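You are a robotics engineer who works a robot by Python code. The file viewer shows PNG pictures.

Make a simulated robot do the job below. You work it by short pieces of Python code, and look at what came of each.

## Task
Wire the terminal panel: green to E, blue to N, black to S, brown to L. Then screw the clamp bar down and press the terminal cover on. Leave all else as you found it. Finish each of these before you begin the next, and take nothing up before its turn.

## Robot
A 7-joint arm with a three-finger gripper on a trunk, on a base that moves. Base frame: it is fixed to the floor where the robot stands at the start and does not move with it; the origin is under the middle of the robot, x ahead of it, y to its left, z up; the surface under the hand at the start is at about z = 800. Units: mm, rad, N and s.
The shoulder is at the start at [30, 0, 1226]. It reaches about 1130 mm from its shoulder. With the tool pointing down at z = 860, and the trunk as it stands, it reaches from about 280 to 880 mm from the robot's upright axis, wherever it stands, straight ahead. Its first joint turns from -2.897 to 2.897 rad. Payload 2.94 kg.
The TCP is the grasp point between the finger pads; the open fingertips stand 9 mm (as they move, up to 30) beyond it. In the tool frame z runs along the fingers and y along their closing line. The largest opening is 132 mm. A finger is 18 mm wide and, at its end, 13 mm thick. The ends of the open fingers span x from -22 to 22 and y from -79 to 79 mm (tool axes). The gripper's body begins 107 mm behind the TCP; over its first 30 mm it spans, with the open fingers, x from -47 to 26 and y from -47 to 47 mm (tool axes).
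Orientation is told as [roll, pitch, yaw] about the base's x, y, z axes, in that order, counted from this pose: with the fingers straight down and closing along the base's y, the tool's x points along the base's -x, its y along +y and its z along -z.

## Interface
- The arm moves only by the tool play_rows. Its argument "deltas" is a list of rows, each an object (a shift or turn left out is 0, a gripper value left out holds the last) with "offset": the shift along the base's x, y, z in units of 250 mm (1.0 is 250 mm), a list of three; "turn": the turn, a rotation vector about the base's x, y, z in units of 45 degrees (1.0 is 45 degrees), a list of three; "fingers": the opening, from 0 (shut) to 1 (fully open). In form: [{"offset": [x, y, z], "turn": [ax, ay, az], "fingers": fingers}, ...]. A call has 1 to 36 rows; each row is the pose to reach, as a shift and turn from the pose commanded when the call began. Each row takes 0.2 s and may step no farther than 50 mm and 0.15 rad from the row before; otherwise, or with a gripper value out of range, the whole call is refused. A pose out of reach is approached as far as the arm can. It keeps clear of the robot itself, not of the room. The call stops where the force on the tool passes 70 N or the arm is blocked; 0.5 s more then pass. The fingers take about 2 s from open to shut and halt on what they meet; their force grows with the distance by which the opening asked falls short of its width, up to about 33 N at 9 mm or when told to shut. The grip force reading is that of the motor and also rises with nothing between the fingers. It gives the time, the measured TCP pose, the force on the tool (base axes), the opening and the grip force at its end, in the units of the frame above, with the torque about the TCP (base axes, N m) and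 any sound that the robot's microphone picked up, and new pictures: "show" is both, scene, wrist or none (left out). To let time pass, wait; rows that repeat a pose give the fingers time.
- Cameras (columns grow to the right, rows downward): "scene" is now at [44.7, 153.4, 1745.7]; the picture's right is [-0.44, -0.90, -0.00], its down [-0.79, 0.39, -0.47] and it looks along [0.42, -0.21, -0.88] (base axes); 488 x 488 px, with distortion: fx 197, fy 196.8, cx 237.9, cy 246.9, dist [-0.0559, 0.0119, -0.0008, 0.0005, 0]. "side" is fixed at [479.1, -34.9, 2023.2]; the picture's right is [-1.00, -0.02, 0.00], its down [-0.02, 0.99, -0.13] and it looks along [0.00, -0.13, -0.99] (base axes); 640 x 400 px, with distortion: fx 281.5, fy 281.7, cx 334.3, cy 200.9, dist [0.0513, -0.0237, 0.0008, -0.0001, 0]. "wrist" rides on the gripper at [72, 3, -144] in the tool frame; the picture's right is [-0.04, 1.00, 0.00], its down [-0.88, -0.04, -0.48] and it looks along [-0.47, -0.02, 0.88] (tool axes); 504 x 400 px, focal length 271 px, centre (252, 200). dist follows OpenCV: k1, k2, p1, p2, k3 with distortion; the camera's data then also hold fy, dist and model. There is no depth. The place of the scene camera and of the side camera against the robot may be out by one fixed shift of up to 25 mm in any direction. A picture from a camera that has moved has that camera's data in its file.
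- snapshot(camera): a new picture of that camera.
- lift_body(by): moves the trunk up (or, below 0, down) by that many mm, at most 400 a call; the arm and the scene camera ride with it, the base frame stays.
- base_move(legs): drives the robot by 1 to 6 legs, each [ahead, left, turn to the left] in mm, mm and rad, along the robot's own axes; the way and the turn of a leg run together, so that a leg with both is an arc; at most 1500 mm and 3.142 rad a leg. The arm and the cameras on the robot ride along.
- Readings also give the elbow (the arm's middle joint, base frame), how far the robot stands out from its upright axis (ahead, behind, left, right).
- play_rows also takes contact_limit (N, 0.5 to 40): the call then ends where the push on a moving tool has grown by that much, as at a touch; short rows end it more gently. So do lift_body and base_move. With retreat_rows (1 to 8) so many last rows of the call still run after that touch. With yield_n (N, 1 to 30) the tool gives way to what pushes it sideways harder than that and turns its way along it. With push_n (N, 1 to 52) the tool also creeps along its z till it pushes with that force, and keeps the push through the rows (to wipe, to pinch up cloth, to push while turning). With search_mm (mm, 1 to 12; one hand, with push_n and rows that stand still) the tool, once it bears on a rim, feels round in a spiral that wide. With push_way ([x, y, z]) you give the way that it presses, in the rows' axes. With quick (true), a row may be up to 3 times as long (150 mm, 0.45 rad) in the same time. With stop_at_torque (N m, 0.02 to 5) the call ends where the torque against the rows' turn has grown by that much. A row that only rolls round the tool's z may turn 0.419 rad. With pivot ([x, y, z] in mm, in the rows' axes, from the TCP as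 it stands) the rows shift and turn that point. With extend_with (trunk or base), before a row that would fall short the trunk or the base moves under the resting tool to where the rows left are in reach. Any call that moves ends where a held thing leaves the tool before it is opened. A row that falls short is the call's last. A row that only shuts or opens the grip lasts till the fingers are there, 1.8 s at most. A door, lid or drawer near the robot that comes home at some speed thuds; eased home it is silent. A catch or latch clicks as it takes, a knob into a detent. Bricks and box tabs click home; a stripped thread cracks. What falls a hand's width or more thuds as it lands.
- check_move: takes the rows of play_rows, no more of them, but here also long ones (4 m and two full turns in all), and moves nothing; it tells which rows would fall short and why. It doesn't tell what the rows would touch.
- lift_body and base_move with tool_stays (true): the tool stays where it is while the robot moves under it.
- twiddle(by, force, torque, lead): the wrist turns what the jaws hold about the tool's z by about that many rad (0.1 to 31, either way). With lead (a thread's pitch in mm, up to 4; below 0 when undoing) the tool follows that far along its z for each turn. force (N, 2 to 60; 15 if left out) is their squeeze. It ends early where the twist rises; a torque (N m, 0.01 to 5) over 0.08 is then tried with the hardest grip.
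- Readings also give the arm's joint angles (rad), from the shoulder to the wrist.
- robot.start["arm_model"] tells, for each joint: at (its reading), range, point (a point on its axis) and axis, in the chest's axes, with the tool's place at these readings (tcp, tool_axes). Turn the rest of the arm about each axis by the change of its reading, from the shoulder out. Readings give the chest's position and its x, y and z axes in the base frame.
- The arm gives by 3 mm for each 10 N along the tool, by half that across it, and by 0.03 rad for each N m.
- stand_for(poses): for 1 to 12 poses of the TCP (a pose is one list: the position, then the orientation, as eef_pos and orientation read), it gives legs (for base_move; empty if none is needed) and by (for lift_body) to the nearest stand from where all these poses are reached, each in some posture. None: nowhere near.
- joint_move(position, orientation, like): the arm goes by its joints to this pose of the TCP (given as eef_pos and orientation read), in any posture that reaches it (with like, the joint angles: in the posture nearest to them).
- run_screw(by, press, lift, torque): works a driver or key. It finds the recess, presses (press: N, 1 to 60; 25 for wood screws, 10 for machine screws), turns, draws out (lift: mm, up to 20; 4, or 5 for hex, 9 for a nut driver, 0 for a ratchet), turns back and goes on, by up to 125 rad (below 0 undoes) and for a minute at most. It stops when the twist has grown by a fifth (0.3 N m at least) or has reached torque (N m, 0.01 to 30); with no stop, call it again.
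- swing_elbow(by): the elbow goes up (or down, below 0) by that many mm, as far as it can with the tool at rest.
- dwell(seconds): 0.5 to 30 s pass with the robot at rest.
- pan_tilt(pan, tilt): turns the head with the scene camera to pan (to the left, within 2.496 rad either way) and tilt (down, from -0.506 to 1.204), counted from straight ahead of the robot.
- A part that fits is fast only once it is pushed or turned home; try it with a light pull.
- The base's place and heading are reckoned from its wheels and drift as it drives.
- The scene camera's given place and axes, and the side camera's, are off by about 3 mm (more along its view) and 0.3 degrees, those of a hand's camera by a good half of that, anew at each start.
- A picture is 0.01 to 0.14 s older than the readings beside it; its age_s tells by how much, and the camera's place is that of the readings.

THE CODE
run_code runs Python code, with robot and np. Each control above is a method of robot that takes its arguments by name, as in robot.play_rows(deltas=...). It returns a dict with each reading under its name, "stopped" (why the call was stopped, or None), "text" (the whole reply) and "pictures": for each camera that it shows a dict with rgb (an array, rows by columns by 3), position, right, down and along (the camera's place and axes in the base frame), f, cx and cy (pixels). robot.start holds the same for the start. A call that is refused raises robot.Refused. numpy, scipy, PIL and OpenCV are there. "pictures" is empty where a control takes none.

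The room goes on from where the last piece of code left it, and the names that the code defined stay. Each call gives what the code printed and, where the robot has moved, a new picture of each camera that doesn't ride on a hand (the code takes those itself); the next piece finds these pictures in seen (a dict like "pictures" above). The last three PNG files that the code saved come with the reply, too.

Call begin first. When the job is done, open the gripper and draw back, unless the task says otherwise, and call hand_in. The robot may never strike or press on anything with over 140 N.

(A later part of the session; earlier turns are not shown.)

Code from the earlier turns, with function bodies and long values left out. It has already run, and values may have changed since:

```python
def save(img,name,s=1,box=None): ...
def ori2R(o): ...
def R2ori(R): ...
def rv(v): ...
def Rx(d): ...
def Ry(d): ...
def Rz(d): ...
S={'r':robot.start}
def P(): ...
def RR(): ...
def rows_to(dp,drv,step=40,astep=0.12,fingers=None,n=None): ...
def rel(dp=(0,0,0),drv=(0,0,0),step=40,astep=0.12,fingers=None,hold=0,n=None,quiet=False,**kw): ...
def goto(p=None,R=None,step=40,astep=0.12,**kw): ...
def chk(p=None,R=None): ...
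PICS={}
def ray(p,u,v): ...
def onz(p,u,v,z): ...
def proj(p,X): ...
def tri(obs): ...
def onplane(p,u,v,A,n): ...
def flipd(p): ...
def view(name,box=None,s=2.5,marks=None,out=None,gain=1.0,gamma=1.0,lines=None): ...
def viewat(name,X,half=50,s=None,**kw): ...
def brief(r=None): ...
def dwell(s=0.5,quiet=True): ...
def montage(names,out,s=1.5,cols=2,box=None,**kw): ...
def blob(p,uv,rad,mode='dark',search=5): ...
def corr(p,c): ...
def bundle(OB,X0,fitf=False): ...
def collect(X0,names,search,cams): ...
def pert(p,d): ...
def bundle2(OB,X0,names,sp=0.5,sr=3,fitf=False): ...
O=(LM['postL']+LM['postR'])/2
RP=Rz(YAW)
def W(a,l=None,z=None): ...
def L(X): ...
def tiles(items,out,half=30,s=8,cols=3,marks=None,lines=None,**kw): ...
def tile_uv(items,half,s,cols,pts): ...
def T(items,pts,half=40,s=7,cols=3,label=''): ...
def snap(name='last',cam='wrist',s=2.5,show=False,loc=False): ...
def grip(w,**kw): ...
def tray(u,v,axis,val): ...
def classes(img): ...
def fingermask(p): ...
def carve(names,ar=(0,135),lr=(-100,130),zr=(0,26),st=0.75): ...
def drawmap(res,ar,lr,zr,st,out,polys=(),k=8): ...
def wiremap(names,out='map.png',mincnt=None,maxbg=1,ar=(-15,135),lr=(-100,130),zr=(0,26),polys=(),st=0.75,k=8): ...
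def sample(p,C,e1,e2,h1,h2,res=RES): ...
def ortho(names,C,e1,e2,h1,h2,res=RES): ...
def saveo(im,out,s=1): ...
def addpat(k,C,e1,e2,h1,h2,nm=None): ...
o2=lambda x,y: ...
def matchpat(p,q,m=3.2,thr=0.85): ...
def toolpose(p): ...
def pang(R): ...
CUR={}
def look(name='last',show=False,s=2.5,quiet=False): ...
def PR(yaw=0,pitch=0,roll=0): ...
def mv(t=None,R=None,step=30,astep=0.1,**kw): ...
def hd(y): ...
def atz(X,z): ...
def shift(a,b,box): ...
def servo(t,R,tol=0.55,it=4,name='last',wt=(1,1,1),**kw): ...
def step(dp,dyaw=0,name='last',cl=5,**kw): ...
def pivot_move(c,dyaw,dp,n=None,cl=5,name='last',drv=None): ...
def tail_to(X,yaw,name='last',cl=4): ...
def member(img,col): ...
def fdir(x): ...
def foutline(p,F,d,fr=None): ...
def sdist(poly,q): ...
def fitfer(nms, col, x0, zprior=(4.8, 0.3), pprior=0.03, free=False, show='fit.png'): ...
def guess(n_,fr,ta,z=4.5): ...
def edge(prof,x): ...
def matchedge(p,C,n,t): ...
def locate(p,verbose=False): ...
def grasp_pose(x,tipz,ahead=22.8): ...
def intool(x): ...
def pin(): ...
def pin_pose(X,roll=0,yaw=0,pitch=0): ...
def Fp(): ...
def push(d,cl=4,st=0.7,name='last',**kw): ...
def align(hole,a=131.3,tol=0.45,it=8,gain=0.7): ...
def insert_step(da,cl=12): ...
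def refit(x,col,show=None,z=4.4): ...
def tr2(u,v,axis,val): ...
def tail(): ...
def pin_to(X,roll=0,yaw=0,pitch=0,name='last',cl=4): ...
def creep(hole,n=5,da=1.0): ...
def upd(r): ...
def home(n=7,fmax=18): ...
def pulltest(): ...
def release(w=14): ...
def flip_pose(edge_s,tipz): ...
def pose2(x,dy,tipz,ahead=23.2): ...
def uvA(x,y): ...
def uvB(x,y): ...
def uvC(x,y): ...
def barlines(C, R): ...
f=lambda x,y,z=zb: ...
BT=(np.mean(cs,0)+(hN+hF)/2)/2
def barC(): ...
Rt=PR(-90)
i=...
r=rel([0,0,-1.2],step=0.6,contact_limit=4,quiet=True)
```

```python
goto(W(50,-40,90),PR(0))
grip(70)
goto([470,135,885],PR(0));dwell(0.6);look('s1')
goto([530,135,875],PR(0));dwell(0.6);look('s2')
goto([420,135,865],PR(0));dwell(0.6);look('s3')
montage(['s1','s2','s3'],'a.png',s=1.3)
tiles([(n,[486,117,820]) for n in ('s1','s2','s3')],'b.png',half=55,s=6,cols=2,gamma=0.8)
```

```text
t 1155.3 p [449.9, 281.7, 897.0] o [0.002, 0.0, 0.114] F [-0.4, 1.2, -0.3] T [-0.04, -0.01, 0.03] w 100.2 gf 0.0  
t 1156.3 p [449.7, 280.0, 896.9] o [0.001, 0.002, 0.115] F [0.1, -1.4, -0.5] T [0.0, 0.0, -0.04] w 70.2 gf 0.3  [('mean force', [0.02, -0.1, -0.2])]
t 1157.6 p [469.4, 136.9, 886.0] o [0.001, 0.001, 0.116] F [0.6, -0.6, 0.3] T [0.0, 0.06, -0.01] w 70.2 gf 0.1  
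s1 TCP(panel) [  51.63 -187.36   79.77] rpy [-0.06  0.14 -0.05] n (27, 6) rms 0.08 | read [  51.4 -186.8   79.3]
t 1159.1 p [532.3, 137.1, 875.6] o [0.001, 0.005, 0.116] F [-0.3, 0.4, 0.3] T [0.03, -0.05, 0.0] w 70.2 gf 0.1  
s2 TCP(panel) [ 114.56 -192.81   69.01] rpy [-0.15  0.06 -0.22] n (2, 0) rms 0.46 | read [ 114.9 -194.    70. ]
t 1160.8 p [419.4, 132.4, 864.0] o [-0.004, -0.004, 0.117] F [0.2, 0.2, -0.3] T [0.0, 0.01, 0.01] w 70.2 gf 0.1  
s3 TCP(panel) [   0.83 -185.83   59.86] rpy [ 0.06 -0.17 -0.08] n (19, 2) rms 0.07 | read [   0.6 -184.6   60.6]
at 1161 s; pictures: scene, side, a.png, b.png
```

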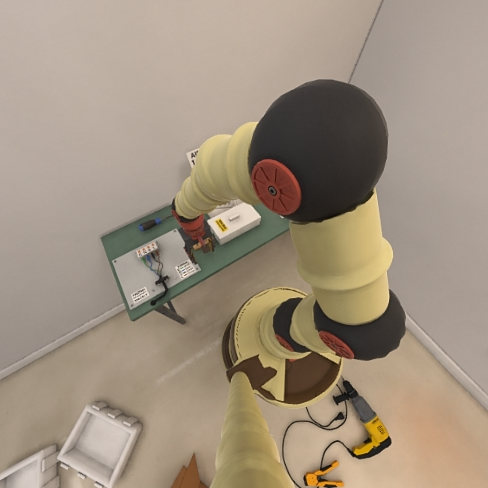

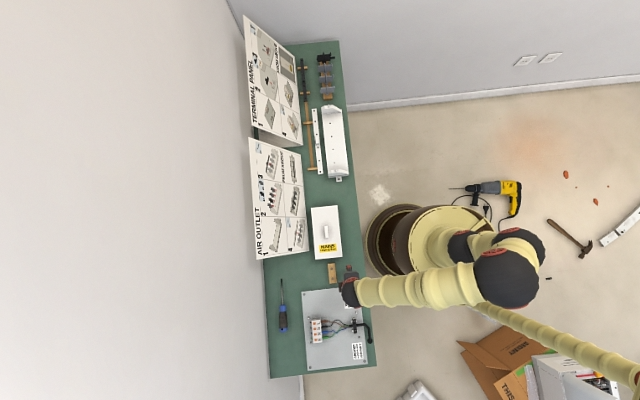

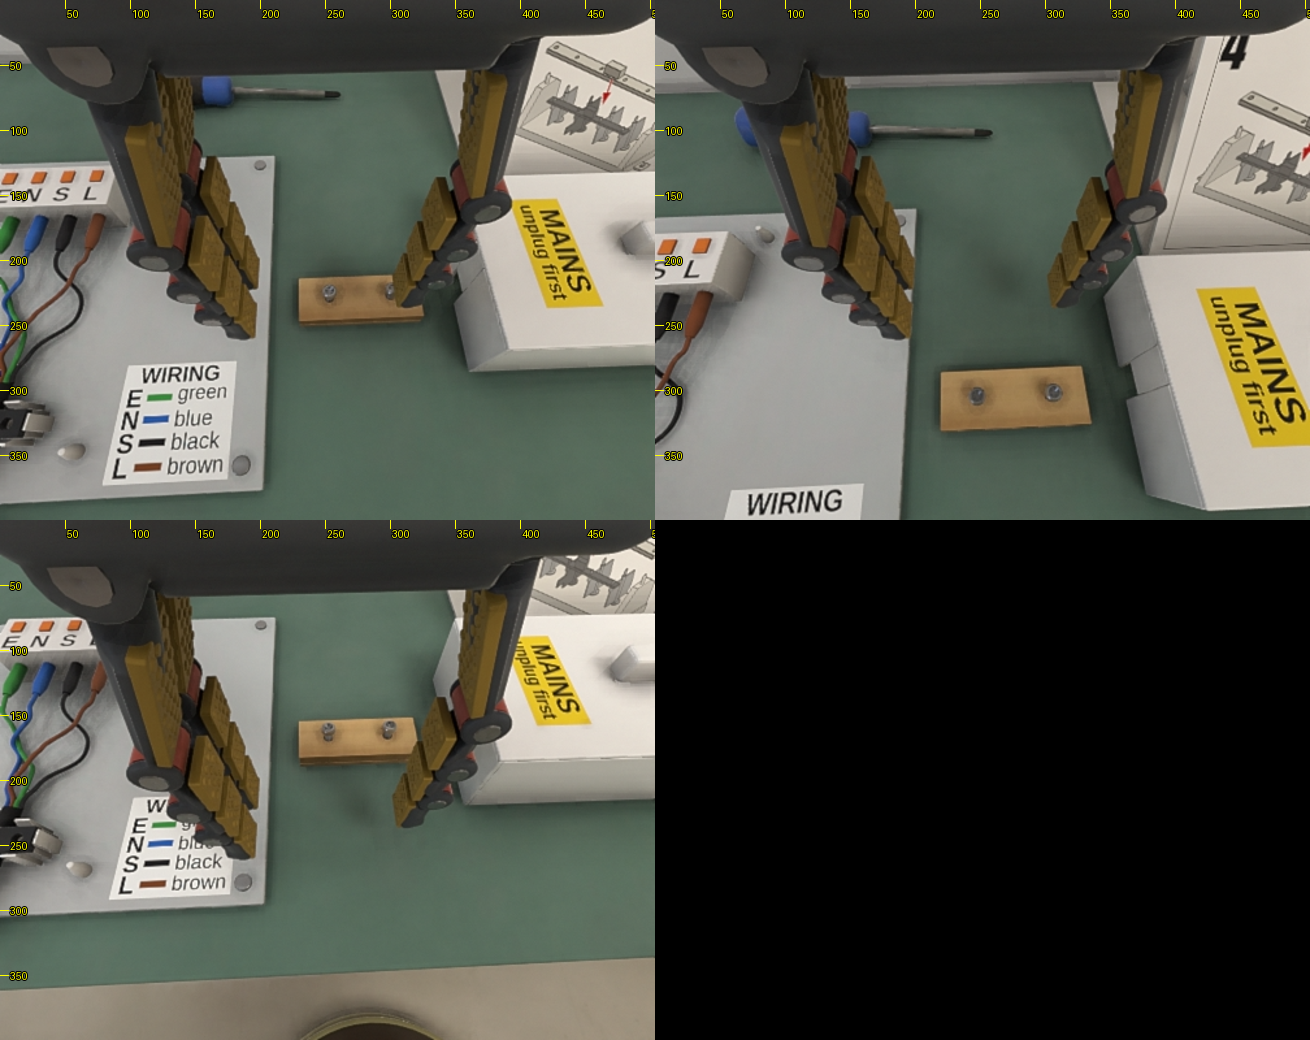

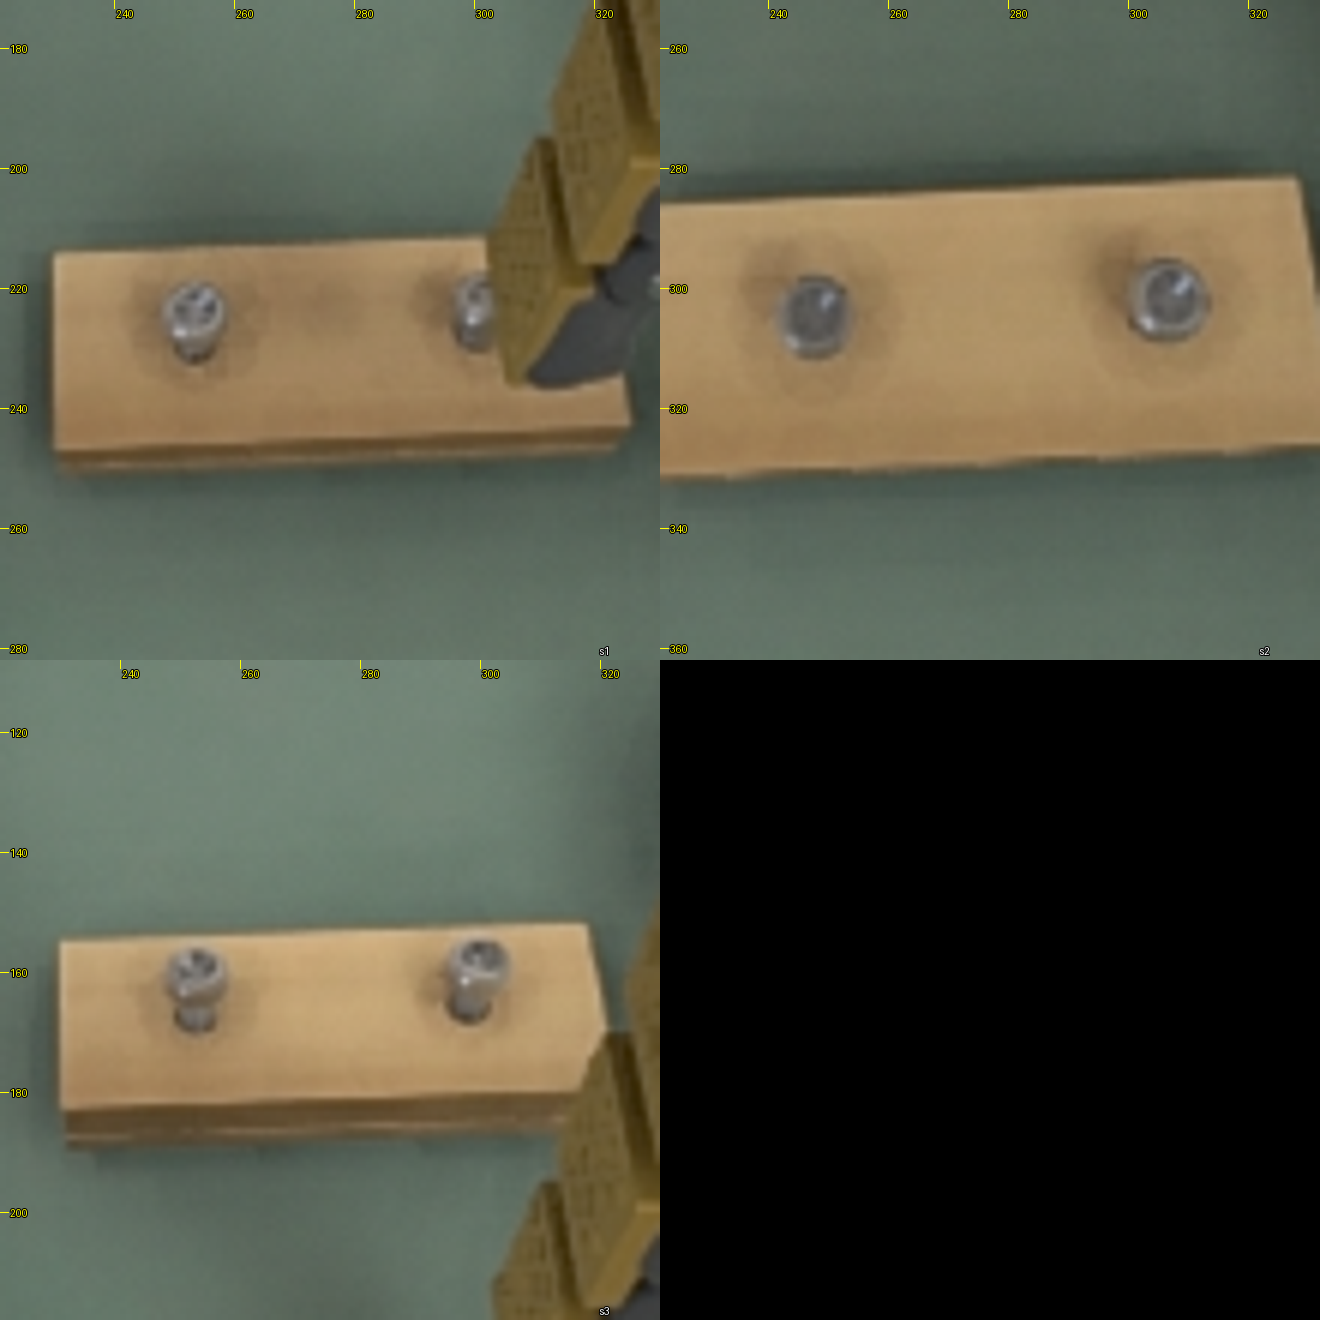

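```python
it=[(n,[486,117,820]) for n in ('s1','s2','s3')]
def TT(pts,label): 
    X,res=tri(tile_uv(it,55,6,2,pts));print(label,X,L(X).round(1),res);return X
h1=TT([(194,305),(816,317),(197,966)],'head1')
h2=TT([None,(1168,298),(481,958)],'head2') if False else None
X,res=tri([tile_uv(it,55,6,2,[(194,305),(1168,298),(481,958)])[i] for i in (1,2)]);print('head2',X,res);h2=X
TT([(53,253),(660,205),(60,941)],'cornerFL(bad s2)')
X,res=tri([tile_uv(it,55,6,2,[(53,450),(1168,298),(62,1108)])[i] for i in (0,2)]);print('cornerNL',X,res)
X,res=tri([tile_uv(it,55,6,2,[(195,345),(1168,298),(196,1018)])[i] for i in (0,2)]);print('hole1',X,res)
Rv=PR(0,-35);print(Rv.round(2))
chk([470,130,850],Rv)
```

```text
head1 [485.6 136.1 824.7] [  68.1 -189.6   18.6] [[-0.4, 0.7], [1.1, -0.4], [-0.5, -0.4]]
head2 [490.4  96.7 823.4] [[1.2, 0.0], [-1.0, 0.1]]
cornerFL(bad s2) [498.5 157.3 811.5] [  83.4 -170.     5.4] [[0.1, 0.2], [-0.2, -0.1], [0.0, -0.1]]
cornerNL [468.9 153.8 811.2] [[0.2, -0.0], [-0.2, 0.0]]
hole1 [485.9 135.7 811.3] [[-0.1, -0.0], [0.1, -0.0]]
[[-0.81 -0.12  0.57]
 [-0.1   0.99  0.07]
 [-0.57  0.   -0.82]]
every row is in reach
at 1161 s; pictures: scene, side
```

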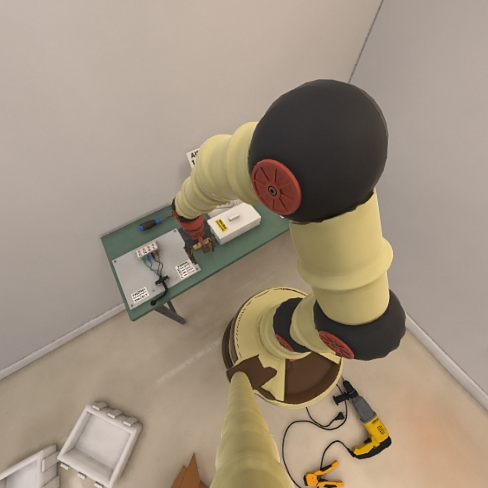

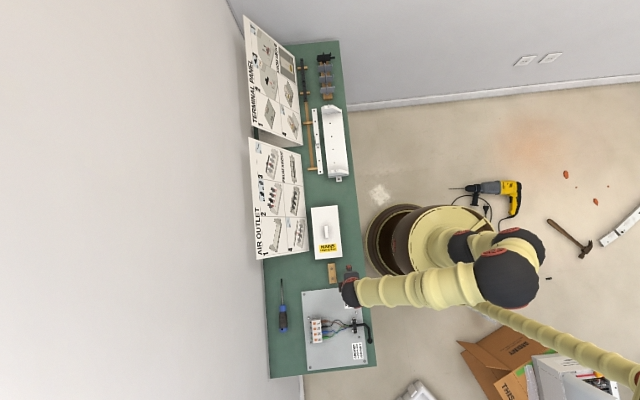

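```python
goto([440,130,880],Rv,astep=0.08)
goto([465,128,856],Rv,step=8,contact_limit=4);dwell(0.6);look('s4')
print(S['r']['joint angles'])
view('s4',s=2,out='a.png')
viewat('s4',[488,117,818],(55,30),s=12,out='b.png',gamma=0.8)
```

```text
t 1164.2 p [439.2, 128.9, 877.1] o [-0.007, -0.606, 0.131] F [0.0, 0.7, -0.1] T [-0.03, -0.03, 0.05] w 70.2 gf 0.0  
t 1166.5 p [466.6, 130.1, 856.6] o [0.002, -0.609, 0.118] F [0.4, 0.6, 0.5] T [-0.02, 0.03, 0.02] w 70.2 gf 0.1  
s4 TCP(panel) [  48.25 -194.19   50.6 ] rpy [ 2.300e-01 -3.475e+01  2.000e-02] n (14, 0) rms 0.07 | read [  48.3 -193.4   50.6]
[-0.372, -0.782, 1.377, 1.834, -0.897, 0.182, 1.098]
s4 box (217, 211, 327, 271) s 12
at 1167 s; pictures: scene, side, a.png, b.png
```

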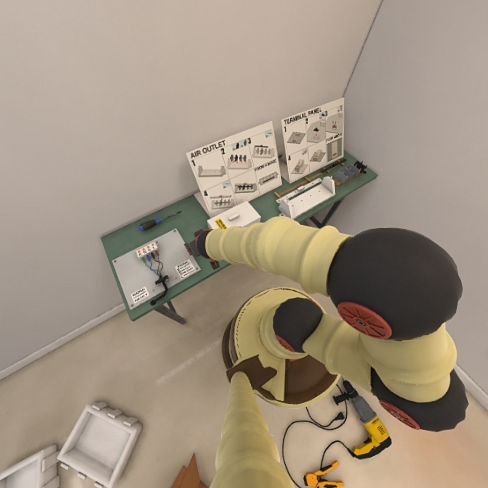

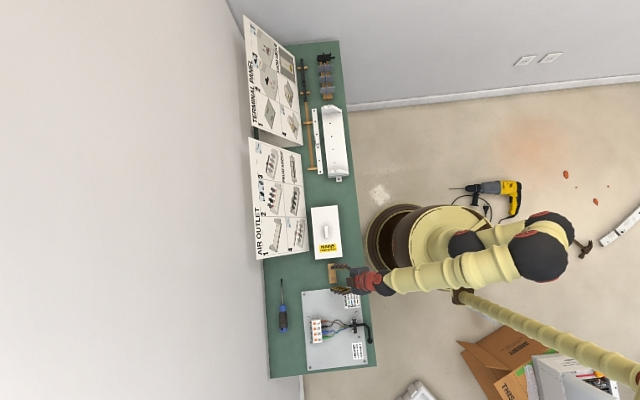

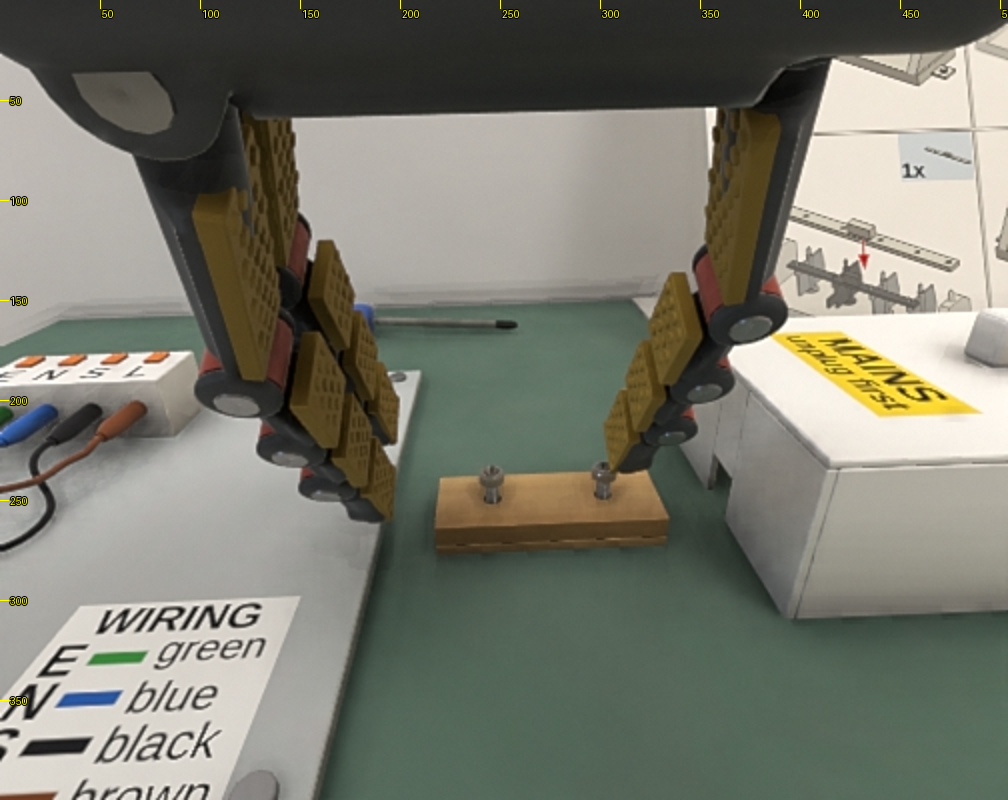

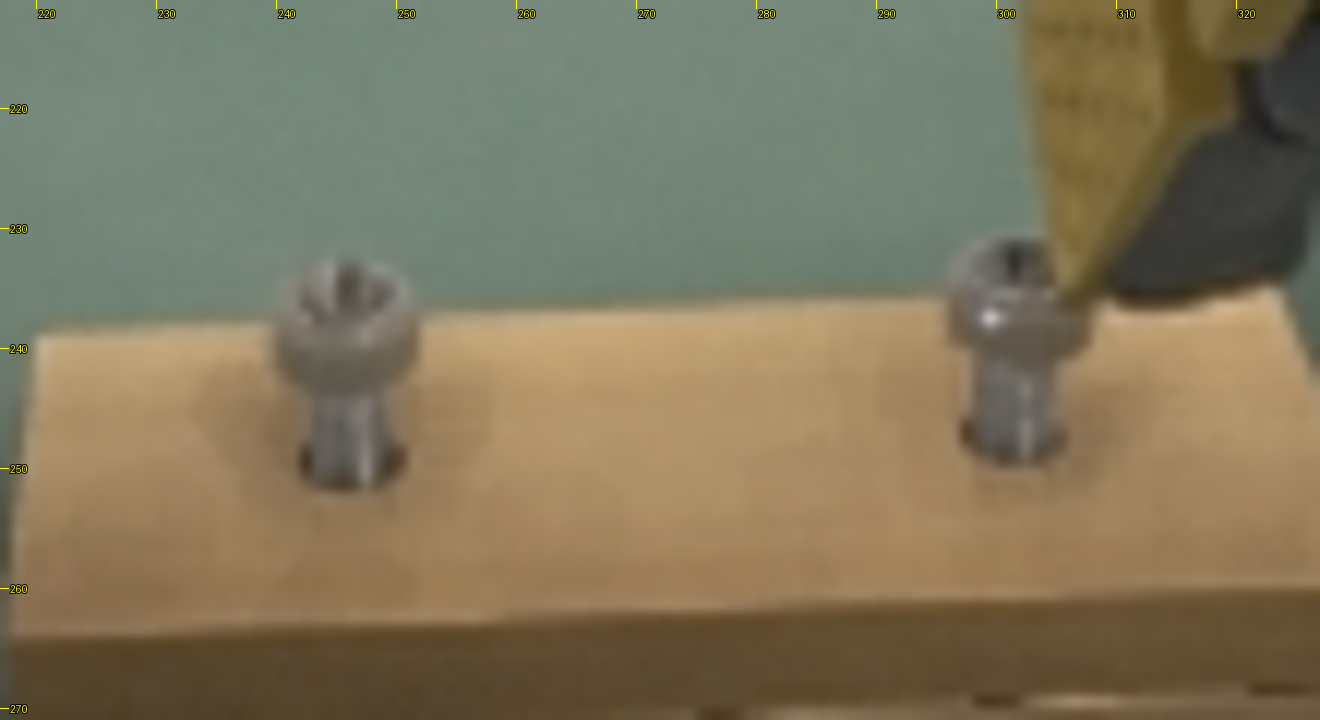

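```python
goto([440,130,885],Rv,step=15)
goto([450,135,885],PR(0),astep=0.08)
print(S['r']['joint angles'])
f4=lambda x,y:('s4',217+x/12,211+y/12)
tu=lambda pts: tile_uv(it,55,6,2,pts)
X,res=tri(tu([(194,304),(197,964)])+[f4(347,292)]);print('top1',X,res);top1=X
X,res=tri(tu([(481,956)])+[f4(1020,268)]);print('top2',X,res);top2=X
X,res=tri(tu([(195,345),(196,1018)])+[f4(351,461)]);print('hole1',X,res);ho1=X
X,res=tri(tu([(469,1009)])+[f4(1014,436)]);print('hole2',X,res);ho2=X
p=PICS['s4']
for nm,(x,y) in dict(rimTopFront=(347,325),headBotFront=(347,398),L=(274,345),R=(421,345),shL=(309,425),shR=(391,425)).items():
    o,d=ray(p,*f4(x,y)[1:]);off={'rimTopFront':-3.5,'headBotFront':-4.4}.get(nm,0)
    n=RP[:,0];t=((ho1+n*off-o)@n)/(d@n);print(nm,L(o+d*t).round(2),(o+d*t).round(1))
for (x,y) in ((218,263.5),(218,272.5),(218,277)):
    o,d=ray(p,x,y);n=RP[:,0];t=((ho1-15*n-o)@n)/(d@n);print((o+d*t).round(1))
```

```text
t 1168.2 p [439.5, 128.3, 883.9] o [0.004, -0.618, 0.113] F [0.5, 0.6, -0.7] T [-0.01, 0.03, -0.01] w 70.2 gf 0.1  
t 1170.1 p [450.5, 135.9, 884.0] o [-0.004, -0.001, 0.119] F [0.0, -0.2, 0.2] T [0.0, 0.01, -0.03] w 70.2 gf 0.1  
[-0.312, -0.105, 0.689, 1.838, -0.002, 0.716, 0.194]
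top1 [487.  135.7 823.1] [[0.2, 0.1], [0.0, -0.2], [-0.3, 0.2]]
top2 [490.6  95.9 823.7] [[-0.0, -0.0], [-0.0, 0.0]]
hole1 [485.6 135.6 811.9] [[-0.1, 0.1], [0.1, -0.1], [-0.1, 0.1]]
hole2 [489.9  95.8 812.1] [[0.1, -0.0], [-0.1, 0.0]]
rimTopFront [  64.52 -190.29   18.14] [482.2 135.  824.2]
headBotFront [  63.62 -190.11   13.66] [481.2 135.  819.8]
L [  68.02 -185.88   14.5 ] [485.1 139.7 820.6]
R [  68.02 -194.56   14.08] [486.1 131.1 820.2]
shL [  68.02 -187.7     8.62] [485.3 137.9 814.7]
shR [  68.02 -192.61    8.37] [485.9 133.1 814.5]
[468.5 152.8 812.5]
[468.4 153.4 804.7]
[468.3 153.8 800.7]
at 1170 s; pictures: scene, side
```

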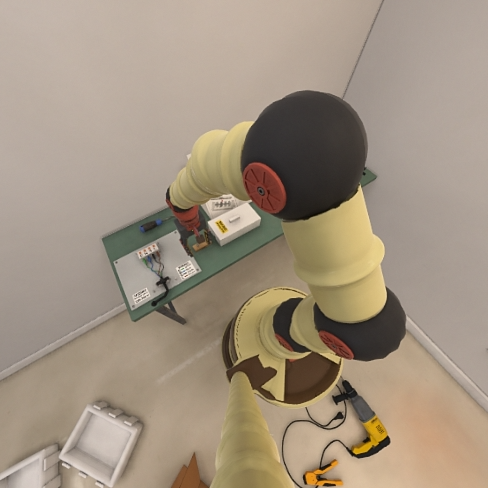

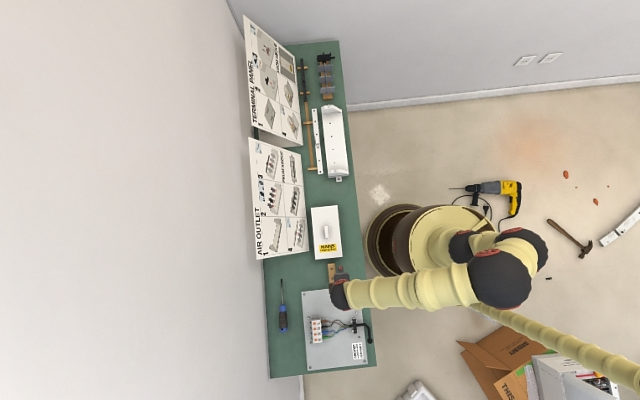

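```python
for nm,(u,v) in dict(singleNear=(269.5,238.6),pairNearNear=(233,259.6),pairNearFar=(233,232),pairFarNear=(232.5,222),pairFarFar=(233,198)).items():
    print(nm,tr2(u,v,2,28.7).round(1))
grip(18)
H1=np.array([486.6,135.7,822.]);Rs=PR(0)
XS=6.3
goto(H1-Rs@np.array([XS,0,0])+[0,0,50],Rs,step=15);dwell(0.6);look('s5')
servo(H1-Rs@np.array([XS,0,0])+[0,0,35],Rs,it=2,name='s6',step=4,contact_limit=3)
montage(['s5','s6'],'a.png',s=9,box=(215,190,290,280),gamma=0.8)
```

```text
singleNear [  8.9 -11.9  28.7]
pairNearNear [22.  12.4 28.7]
pairNearFar [ 3.2 12.2 28.7]
pairFarNear [-4.1 12.5 28.7]
pairFarFar [-22.9  12.   28.7]
t 1171.5 p [448.9, 136.1, 885.3] o [-0.005, 0.001, 0.119] F [0.6, -0.7, -0.2] T [0.03, 0.04, -0.01] w 17.2 gf 0.0  [('mean force', [-0.01, 0.04, 0.21])]
t 1172.8 p [494.3, 134.4, 871.6] o [0.004, 0.002, 0.119] F [0.2, 1.1, 0.0] T [-0.04, 0.01, 0.02] w 17.7 gf 0.0  
s5 TCP(panel) [  76.19 -192.33   65.68] rpy [0.15 0.15 0.1 ] n (19, 1) rms 0.09 | read [  76.  -192.    65.5]
servo 2 TCP [  75.25 -189.25   50.93] err [-0.07  0.82  0.03] rpy [0.04 0.23 0.19] n (16, 1) F [-0.2, 0.08, 0.58]
at 1176 s; pictures: scene, side, a.png
```

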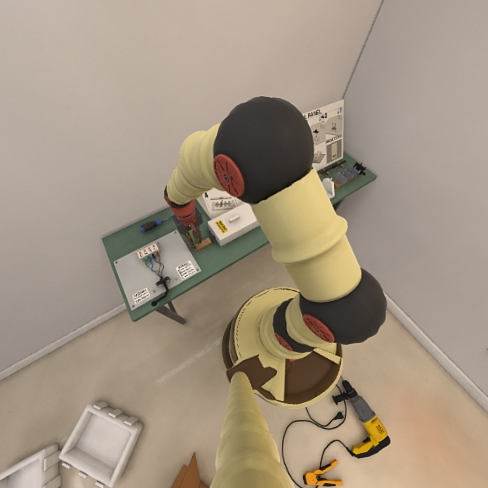

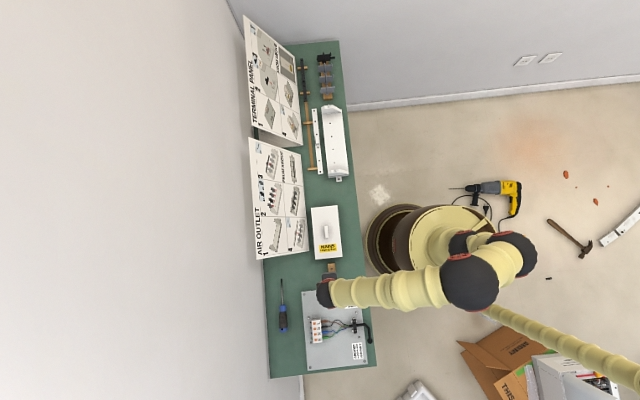

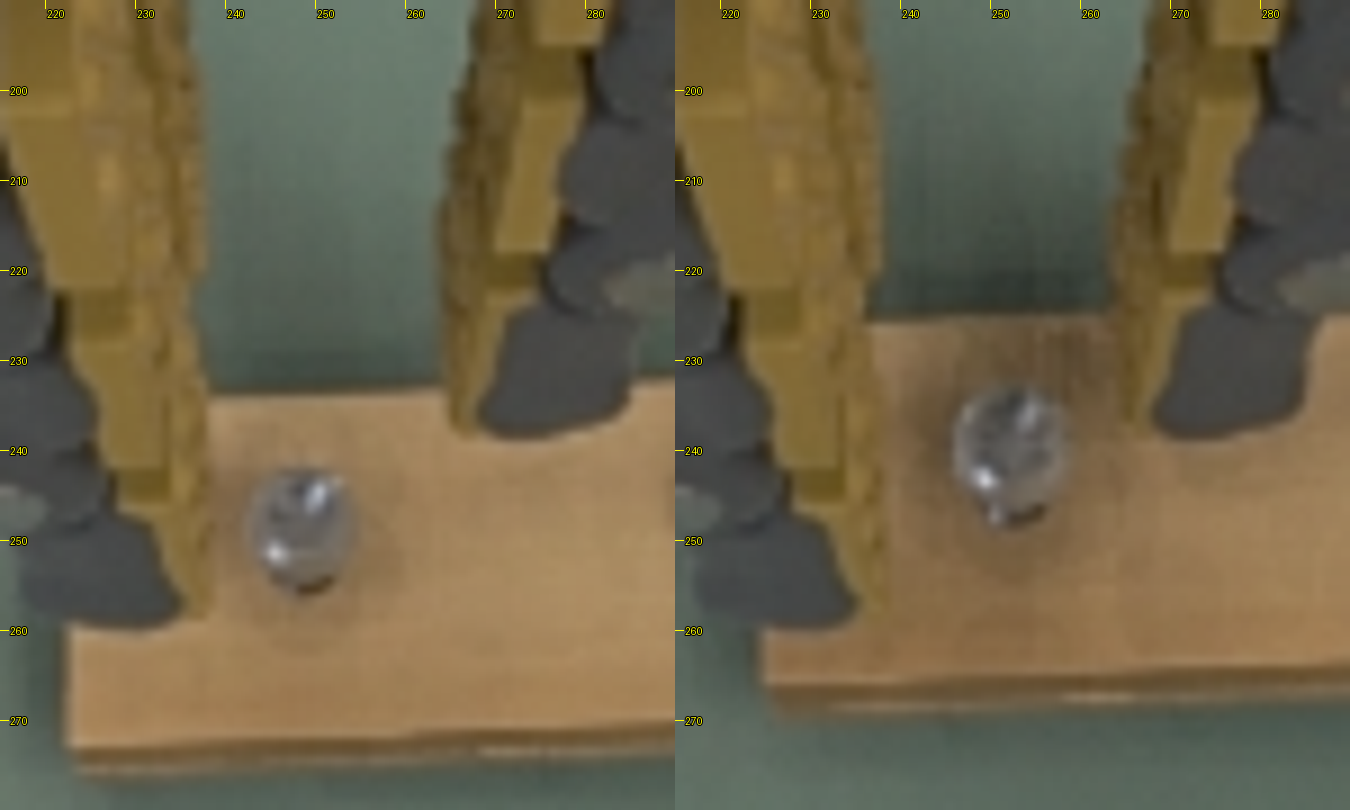

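```python
p=PICS['s6'];X=onz(p,252.3,239.2,821.8);print(X,(X-p['T'])@p['TR'])
X5=onz(PICS['s5'],215+302/9,190+523/9,821.8);print(X5)
H1=(X+X5)/2
def screwlines(H,ax=np.array([0,0,1.]),Ls=16):
    # H centre of head (2 mm above its underside)
    e1=np.cross(ax,[0,1,0]);e1/=np.linalg.norm(e1);e2=np.cross(ax,e1)
    c=lambda z,r:np.array([H+ax*z+r*(np.cos(t)*e1+np.sin(t)*e2) for t in np.linspace(0,2*np.pi,21)])
    return [c(0,4.3),c(-1.8-Ls,2.5)]
servo(H1-Rs@np.array([XS,0,24.3]),Rs,tol=0.5,it=4,name='s7',step=2,contact_limit=3)
print((H1-CUR['t'])@CUR['R'])
view('s7',(225,205,280,265),14,gamma=0.8,out='a.png',lines=screwlines(H1))
```

```text
[486.27198483 135.87074446 821.8       ] [ 6.40004427 -0.62090693 35.25153392]
[485.9183605  135.64937384 821.8       ]
servo 4 TCP [  74.79 -190.51   40.28] err [-0.04 -0.55  0.28] rpy [ 0.   -0.19  0.1 ] n (13, 1) F [0.09, -0.32, 0.03]
[ 6.3396086   0.55809507 24.56084325]
at 1182 s; pictures: scene, side, a.png
```

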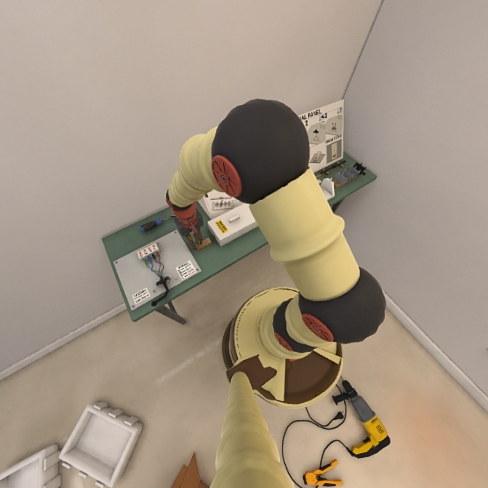

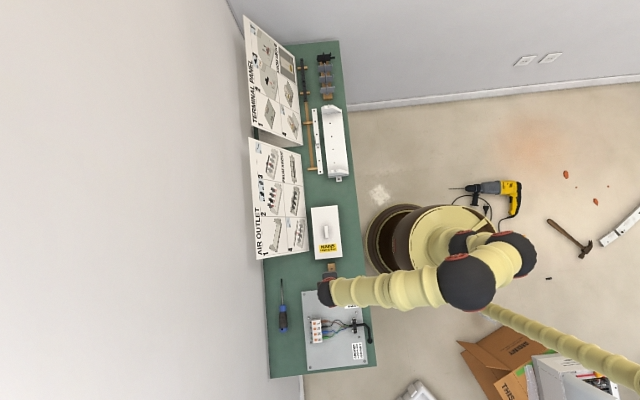

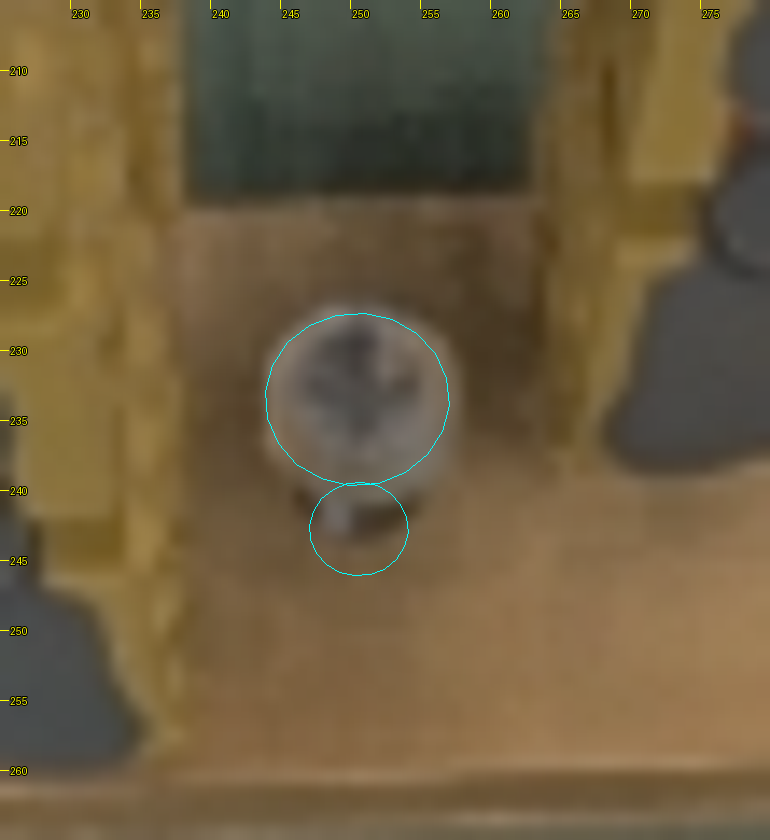

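```python
grip(12);dwell(0.5);look('s8',quiet=True)
grip(6);dwell(0.6,False);look('s9')
montage(['s8','s9'],'a.png',s=11,box=(225,205,280,265),gamma=0.8)
```

```text
t 1183.0 p [494.1, 135.9, 846.5] o [-0.002, -0.001, 0.119] F [-0.5, -0.9, -0.6] T [0.05, 0.03, 0.01] w 11.6 gf 0.1  [('mean force', [0.14, 0.04, -0.02])]
t 1184.6 p [493.8, 135.7, 846.9] o [-0.002, -0.001, 0.121] F [0.7, 0.2, -0.4] T [-0.02, 0.0, 0.0] w 9.1 gf 9.3  [('mean force', [-0.12, 0.02, 0.07])]
t 1185.2 p [493.8, 135.7, 846.9] o [-0.002, -0.001, 0.121] F [0.5, -0.3, -0.2] T [0.03, -0.04, -0.02] w 9.1 gf 9.4  [('mean force', [0.35, 0.23, 0.02])]
s9 TCP(panel) [  74.45 -190.29   40.32] rpy [-0.04 -0.02  0.1 ] n (13, 1) rms 0.07 | read [  76.2 -190.9   40.8]
at 1185 s; pictures: scene, side, a.png
```

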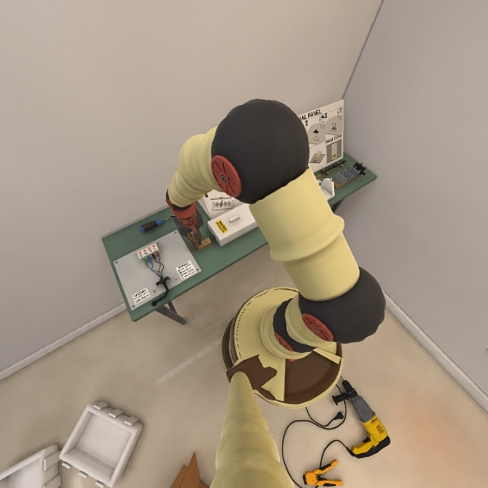

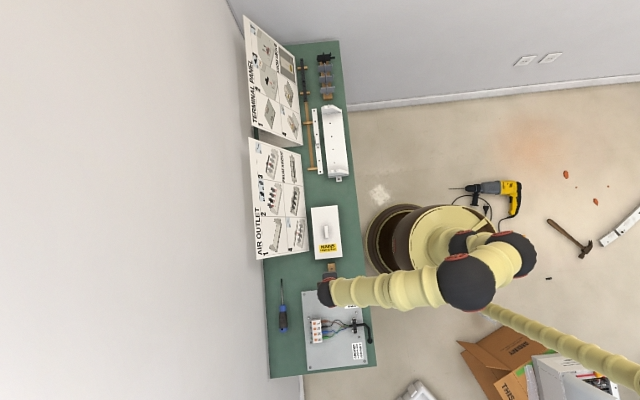

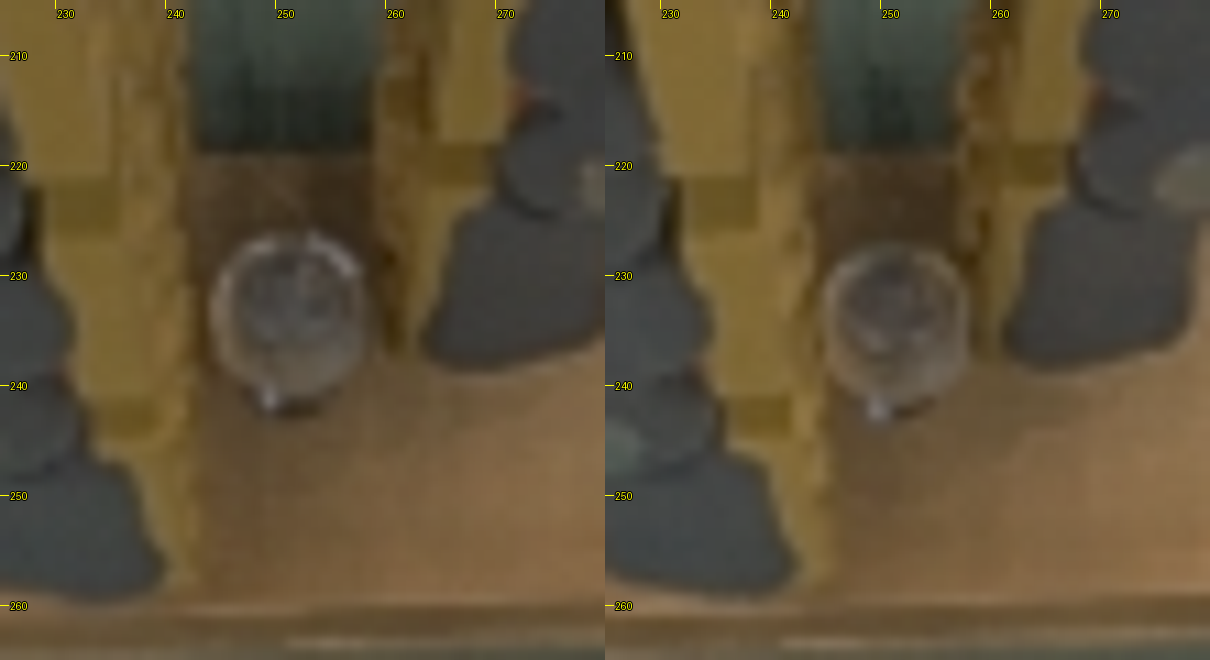

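```python
rel([0,0,14],step=1.5,contact_limit=4);dwell(0.5);look('s10',quiet=True)
rel([0,0,25],step=6);dwell(0.5);look('s11',quiet=True)
goto(W(45,-90,75),Rs,step=20);dwell(0.6,False);look('s12')
montage(['s10','s11','s12'],'a.png',s=11,box=(230,210,275,265),gamma=0.8,cols=3)
```

```text
t 1187.7 p [491.3, 138.0, 859.5] o [-0.002, -0.001, 0.121] F [-0.2, -0.6, 1.0] T [-0.03, -0.01, -0.01] w 9.1 gf 9.8  
t 1189.6 p [493.6, 138.5, 885.5] o [-0.002, -0.003, 0.121] F [-0.8, 0.2, 0.0] T [0.01, -0.02, 0.01] w 9.1 gf 9.8  
t 1191.8 p [452.7, 231.7, 879.0] o [-0.001, -0.002, 0.119] F [-0.7, -0.4, -0.9] T [0.01, 0.04, 0.0] w 9.1 gf 9.6  
t 1192.4 p [452.4, 231.9, 879.4] o [-0.001, -0.001, 0.121] F [0.2, 0.0, 0.5] T [0.0, -0.01, 0.02] w 9.1 gf 9.7  [('mean force', [-0.17, 0.08, -0.17])]
s12 TCP(panel) [ 44.64 -90.74  74.36] rpy [-0.05 -0.12  0.05] n (28, 12) rms 0.07 | read [ 46.4 -90.5  73.3]
at 1192 s; pictures: scene, side, a.png
```

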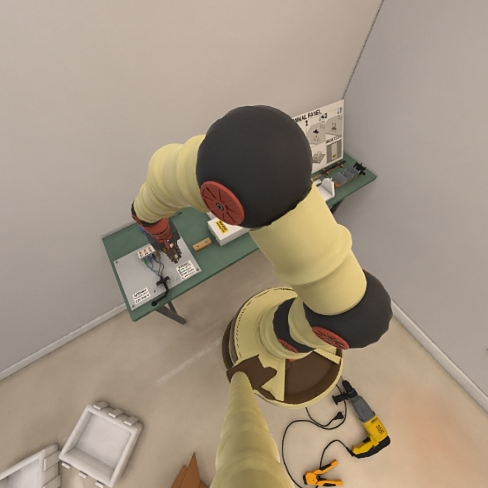

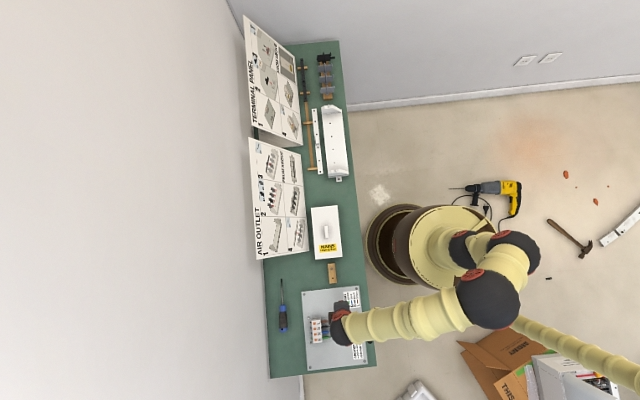

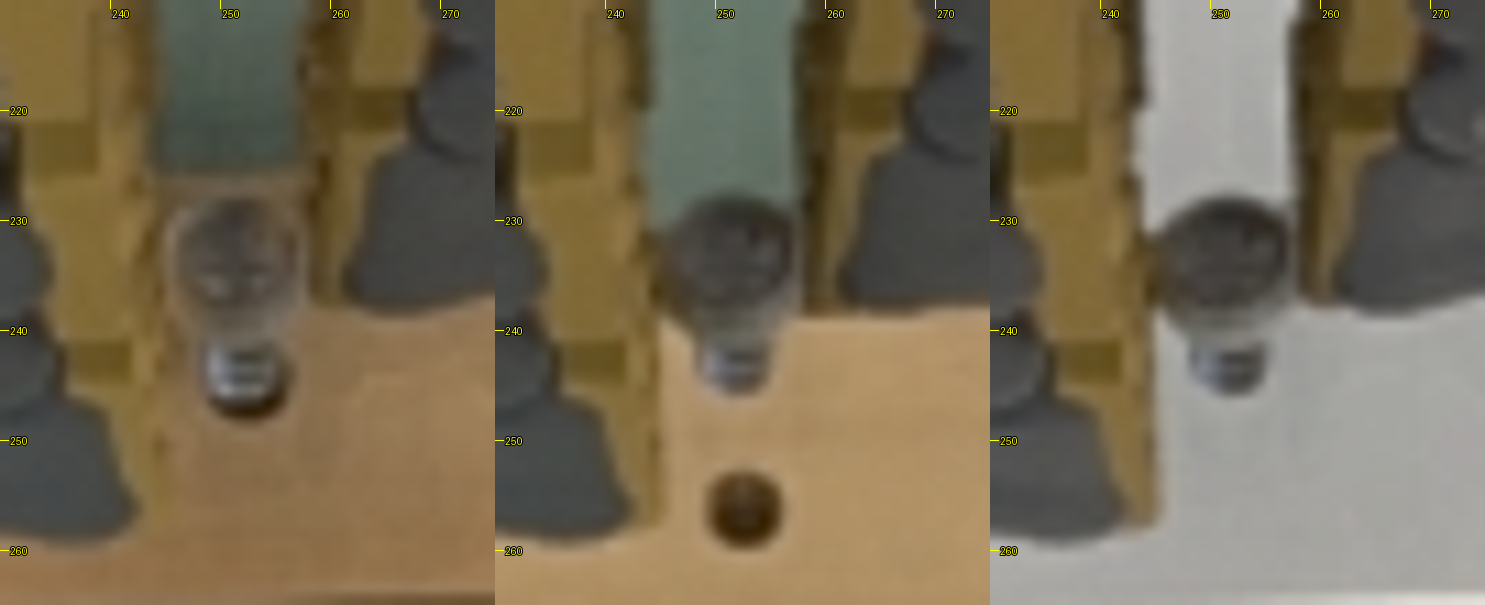

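```python
HT=tr2(251.3,234.4,2,24.6);TT_=tr2(251.7,242.6,2,41.6);print(HT,TT_,np.degrees(np.arctan2(*(TT_-HT)[[0,2]])),np.degrees(np.arctan2(*(TT_-HT)[[1,2]])))
# measured bar holes
for n_,uvs in (('c7',None),):
    pass
it2=[(n,W(0,0,18)) for n in ('c5','c6','c7')]
for nm,q in (('L',[(334,471),(834,343),(149,1004)]),('R',[(324,208),(1149,328),(508,989)])):
    o=tile_uv(it2,55,6,2,q);print(nm,[L(onz(PICS[a],u,v,O[2]+17.7)).round(2) for a,u,v in o])
Rl=PR(60)
goto(W(0,18,70)-Rl@np.array([HT[0],0,0])+[0,0,10],Rl,step=20,astep=0.08);dwell(0.6);look('s13',show=True)
print(S['r']['joint angles'])
```

```text
[ 7.00153593  0.0726714  24.6       ] [ 6.56571973 -0.19785995 41.6       ] -1.468527097508302 -0.911705642412041
L [array([-0.03, 18.18, 17.7 ]), array([-0.59, 17.83, 17.7 ]), array([-0.36, 17.72, 17.7 ])]
R [array([ -0.36, -18.24,  17.7 ]), array([ -0.43, -17.94,  17.7 ]), array([ -0.34, -17.98,  17.7 ])]
t 1195.6 p [391.6, 341.5, 887.7] o [0.008, -0.003, 1.16] F [0.4, -0.8, 0.1] T [0.02, 0.02, -0.01] w 9.1 gf 9.7  
s13 TCP(panel) [-0.89 23.89 81.67] rpy [ 0.19 -0.06 59.63] n (14, 7) rms 0.07 | read [-0.6 25.  81.9]
[-0.752, 0.017, 0.651, 1.707, 0.003, 0.763, -0.41]
at 1196 s; pictures: scene, side, s13.png
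```

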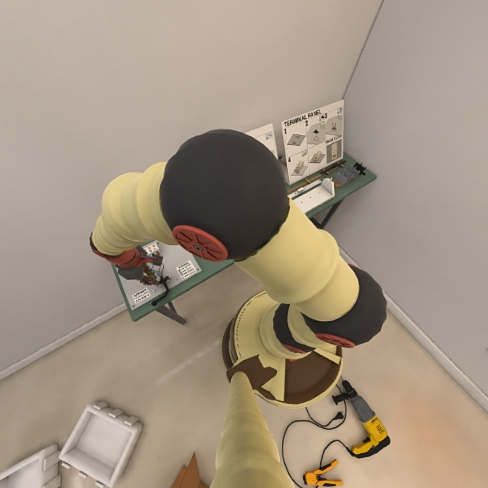

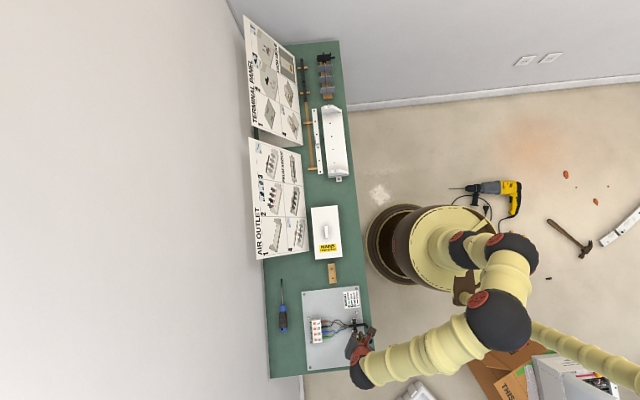

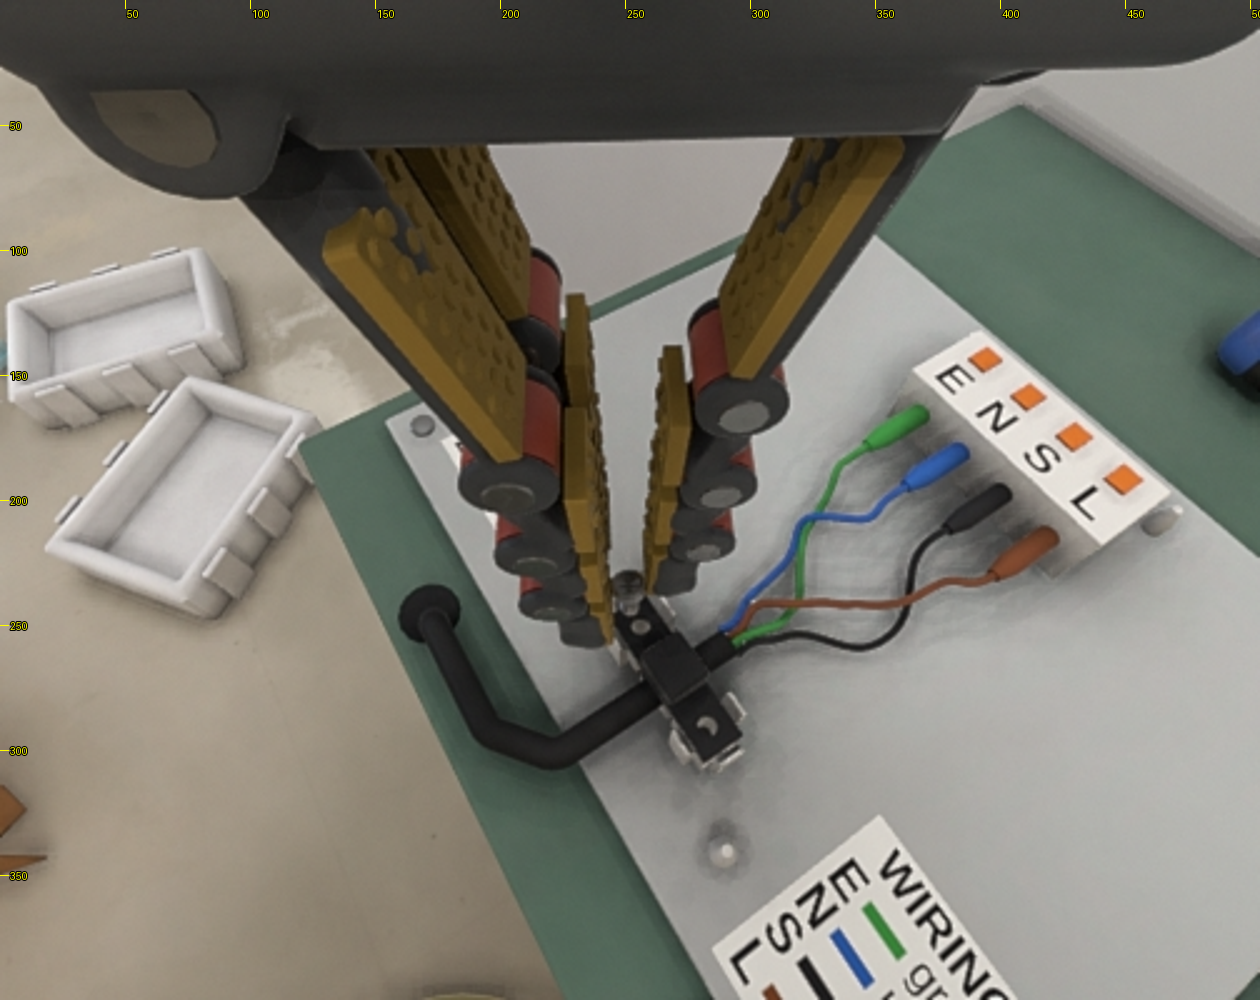

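```python
ST=np.array([6.6,-0.2,42.4])
def stip(): return L(CUR['t']+CUR['R']@ST)
def circ(C,r,n=21): return np.array([C+r*np.array([np.cos(t),np.sin(t),0]) for t in np.linspace(0,2*np.pi,n)])
HL=np.array([-0.2,17.95]);HR=np.array([-0.2,-18.0])
servo(W(*HL,20.5)-Rl@ST,Rl,tol=0.4,it=5,name='s14',step=4,contact_limit=2,wt=(1,1,0.4))
print(stip())
view('s14',(230,215,285,275),14,gamma=0.6,out='a.png',lines=[circ(W(*HL,17.7),2.8)])
```

```text
servo 2 TCP [ 2.97 24.08 62.61] err [ 0.05  0.31 -0.29] rpy [1.600e-01 4.000e-02 6.011e+01] n (12, 6) F [-0.12, -0.01, -0.25]
[-0.25738864 18.28663802 20.2171667 ]
at 1200 s; pictures: scene, side, a.png
```

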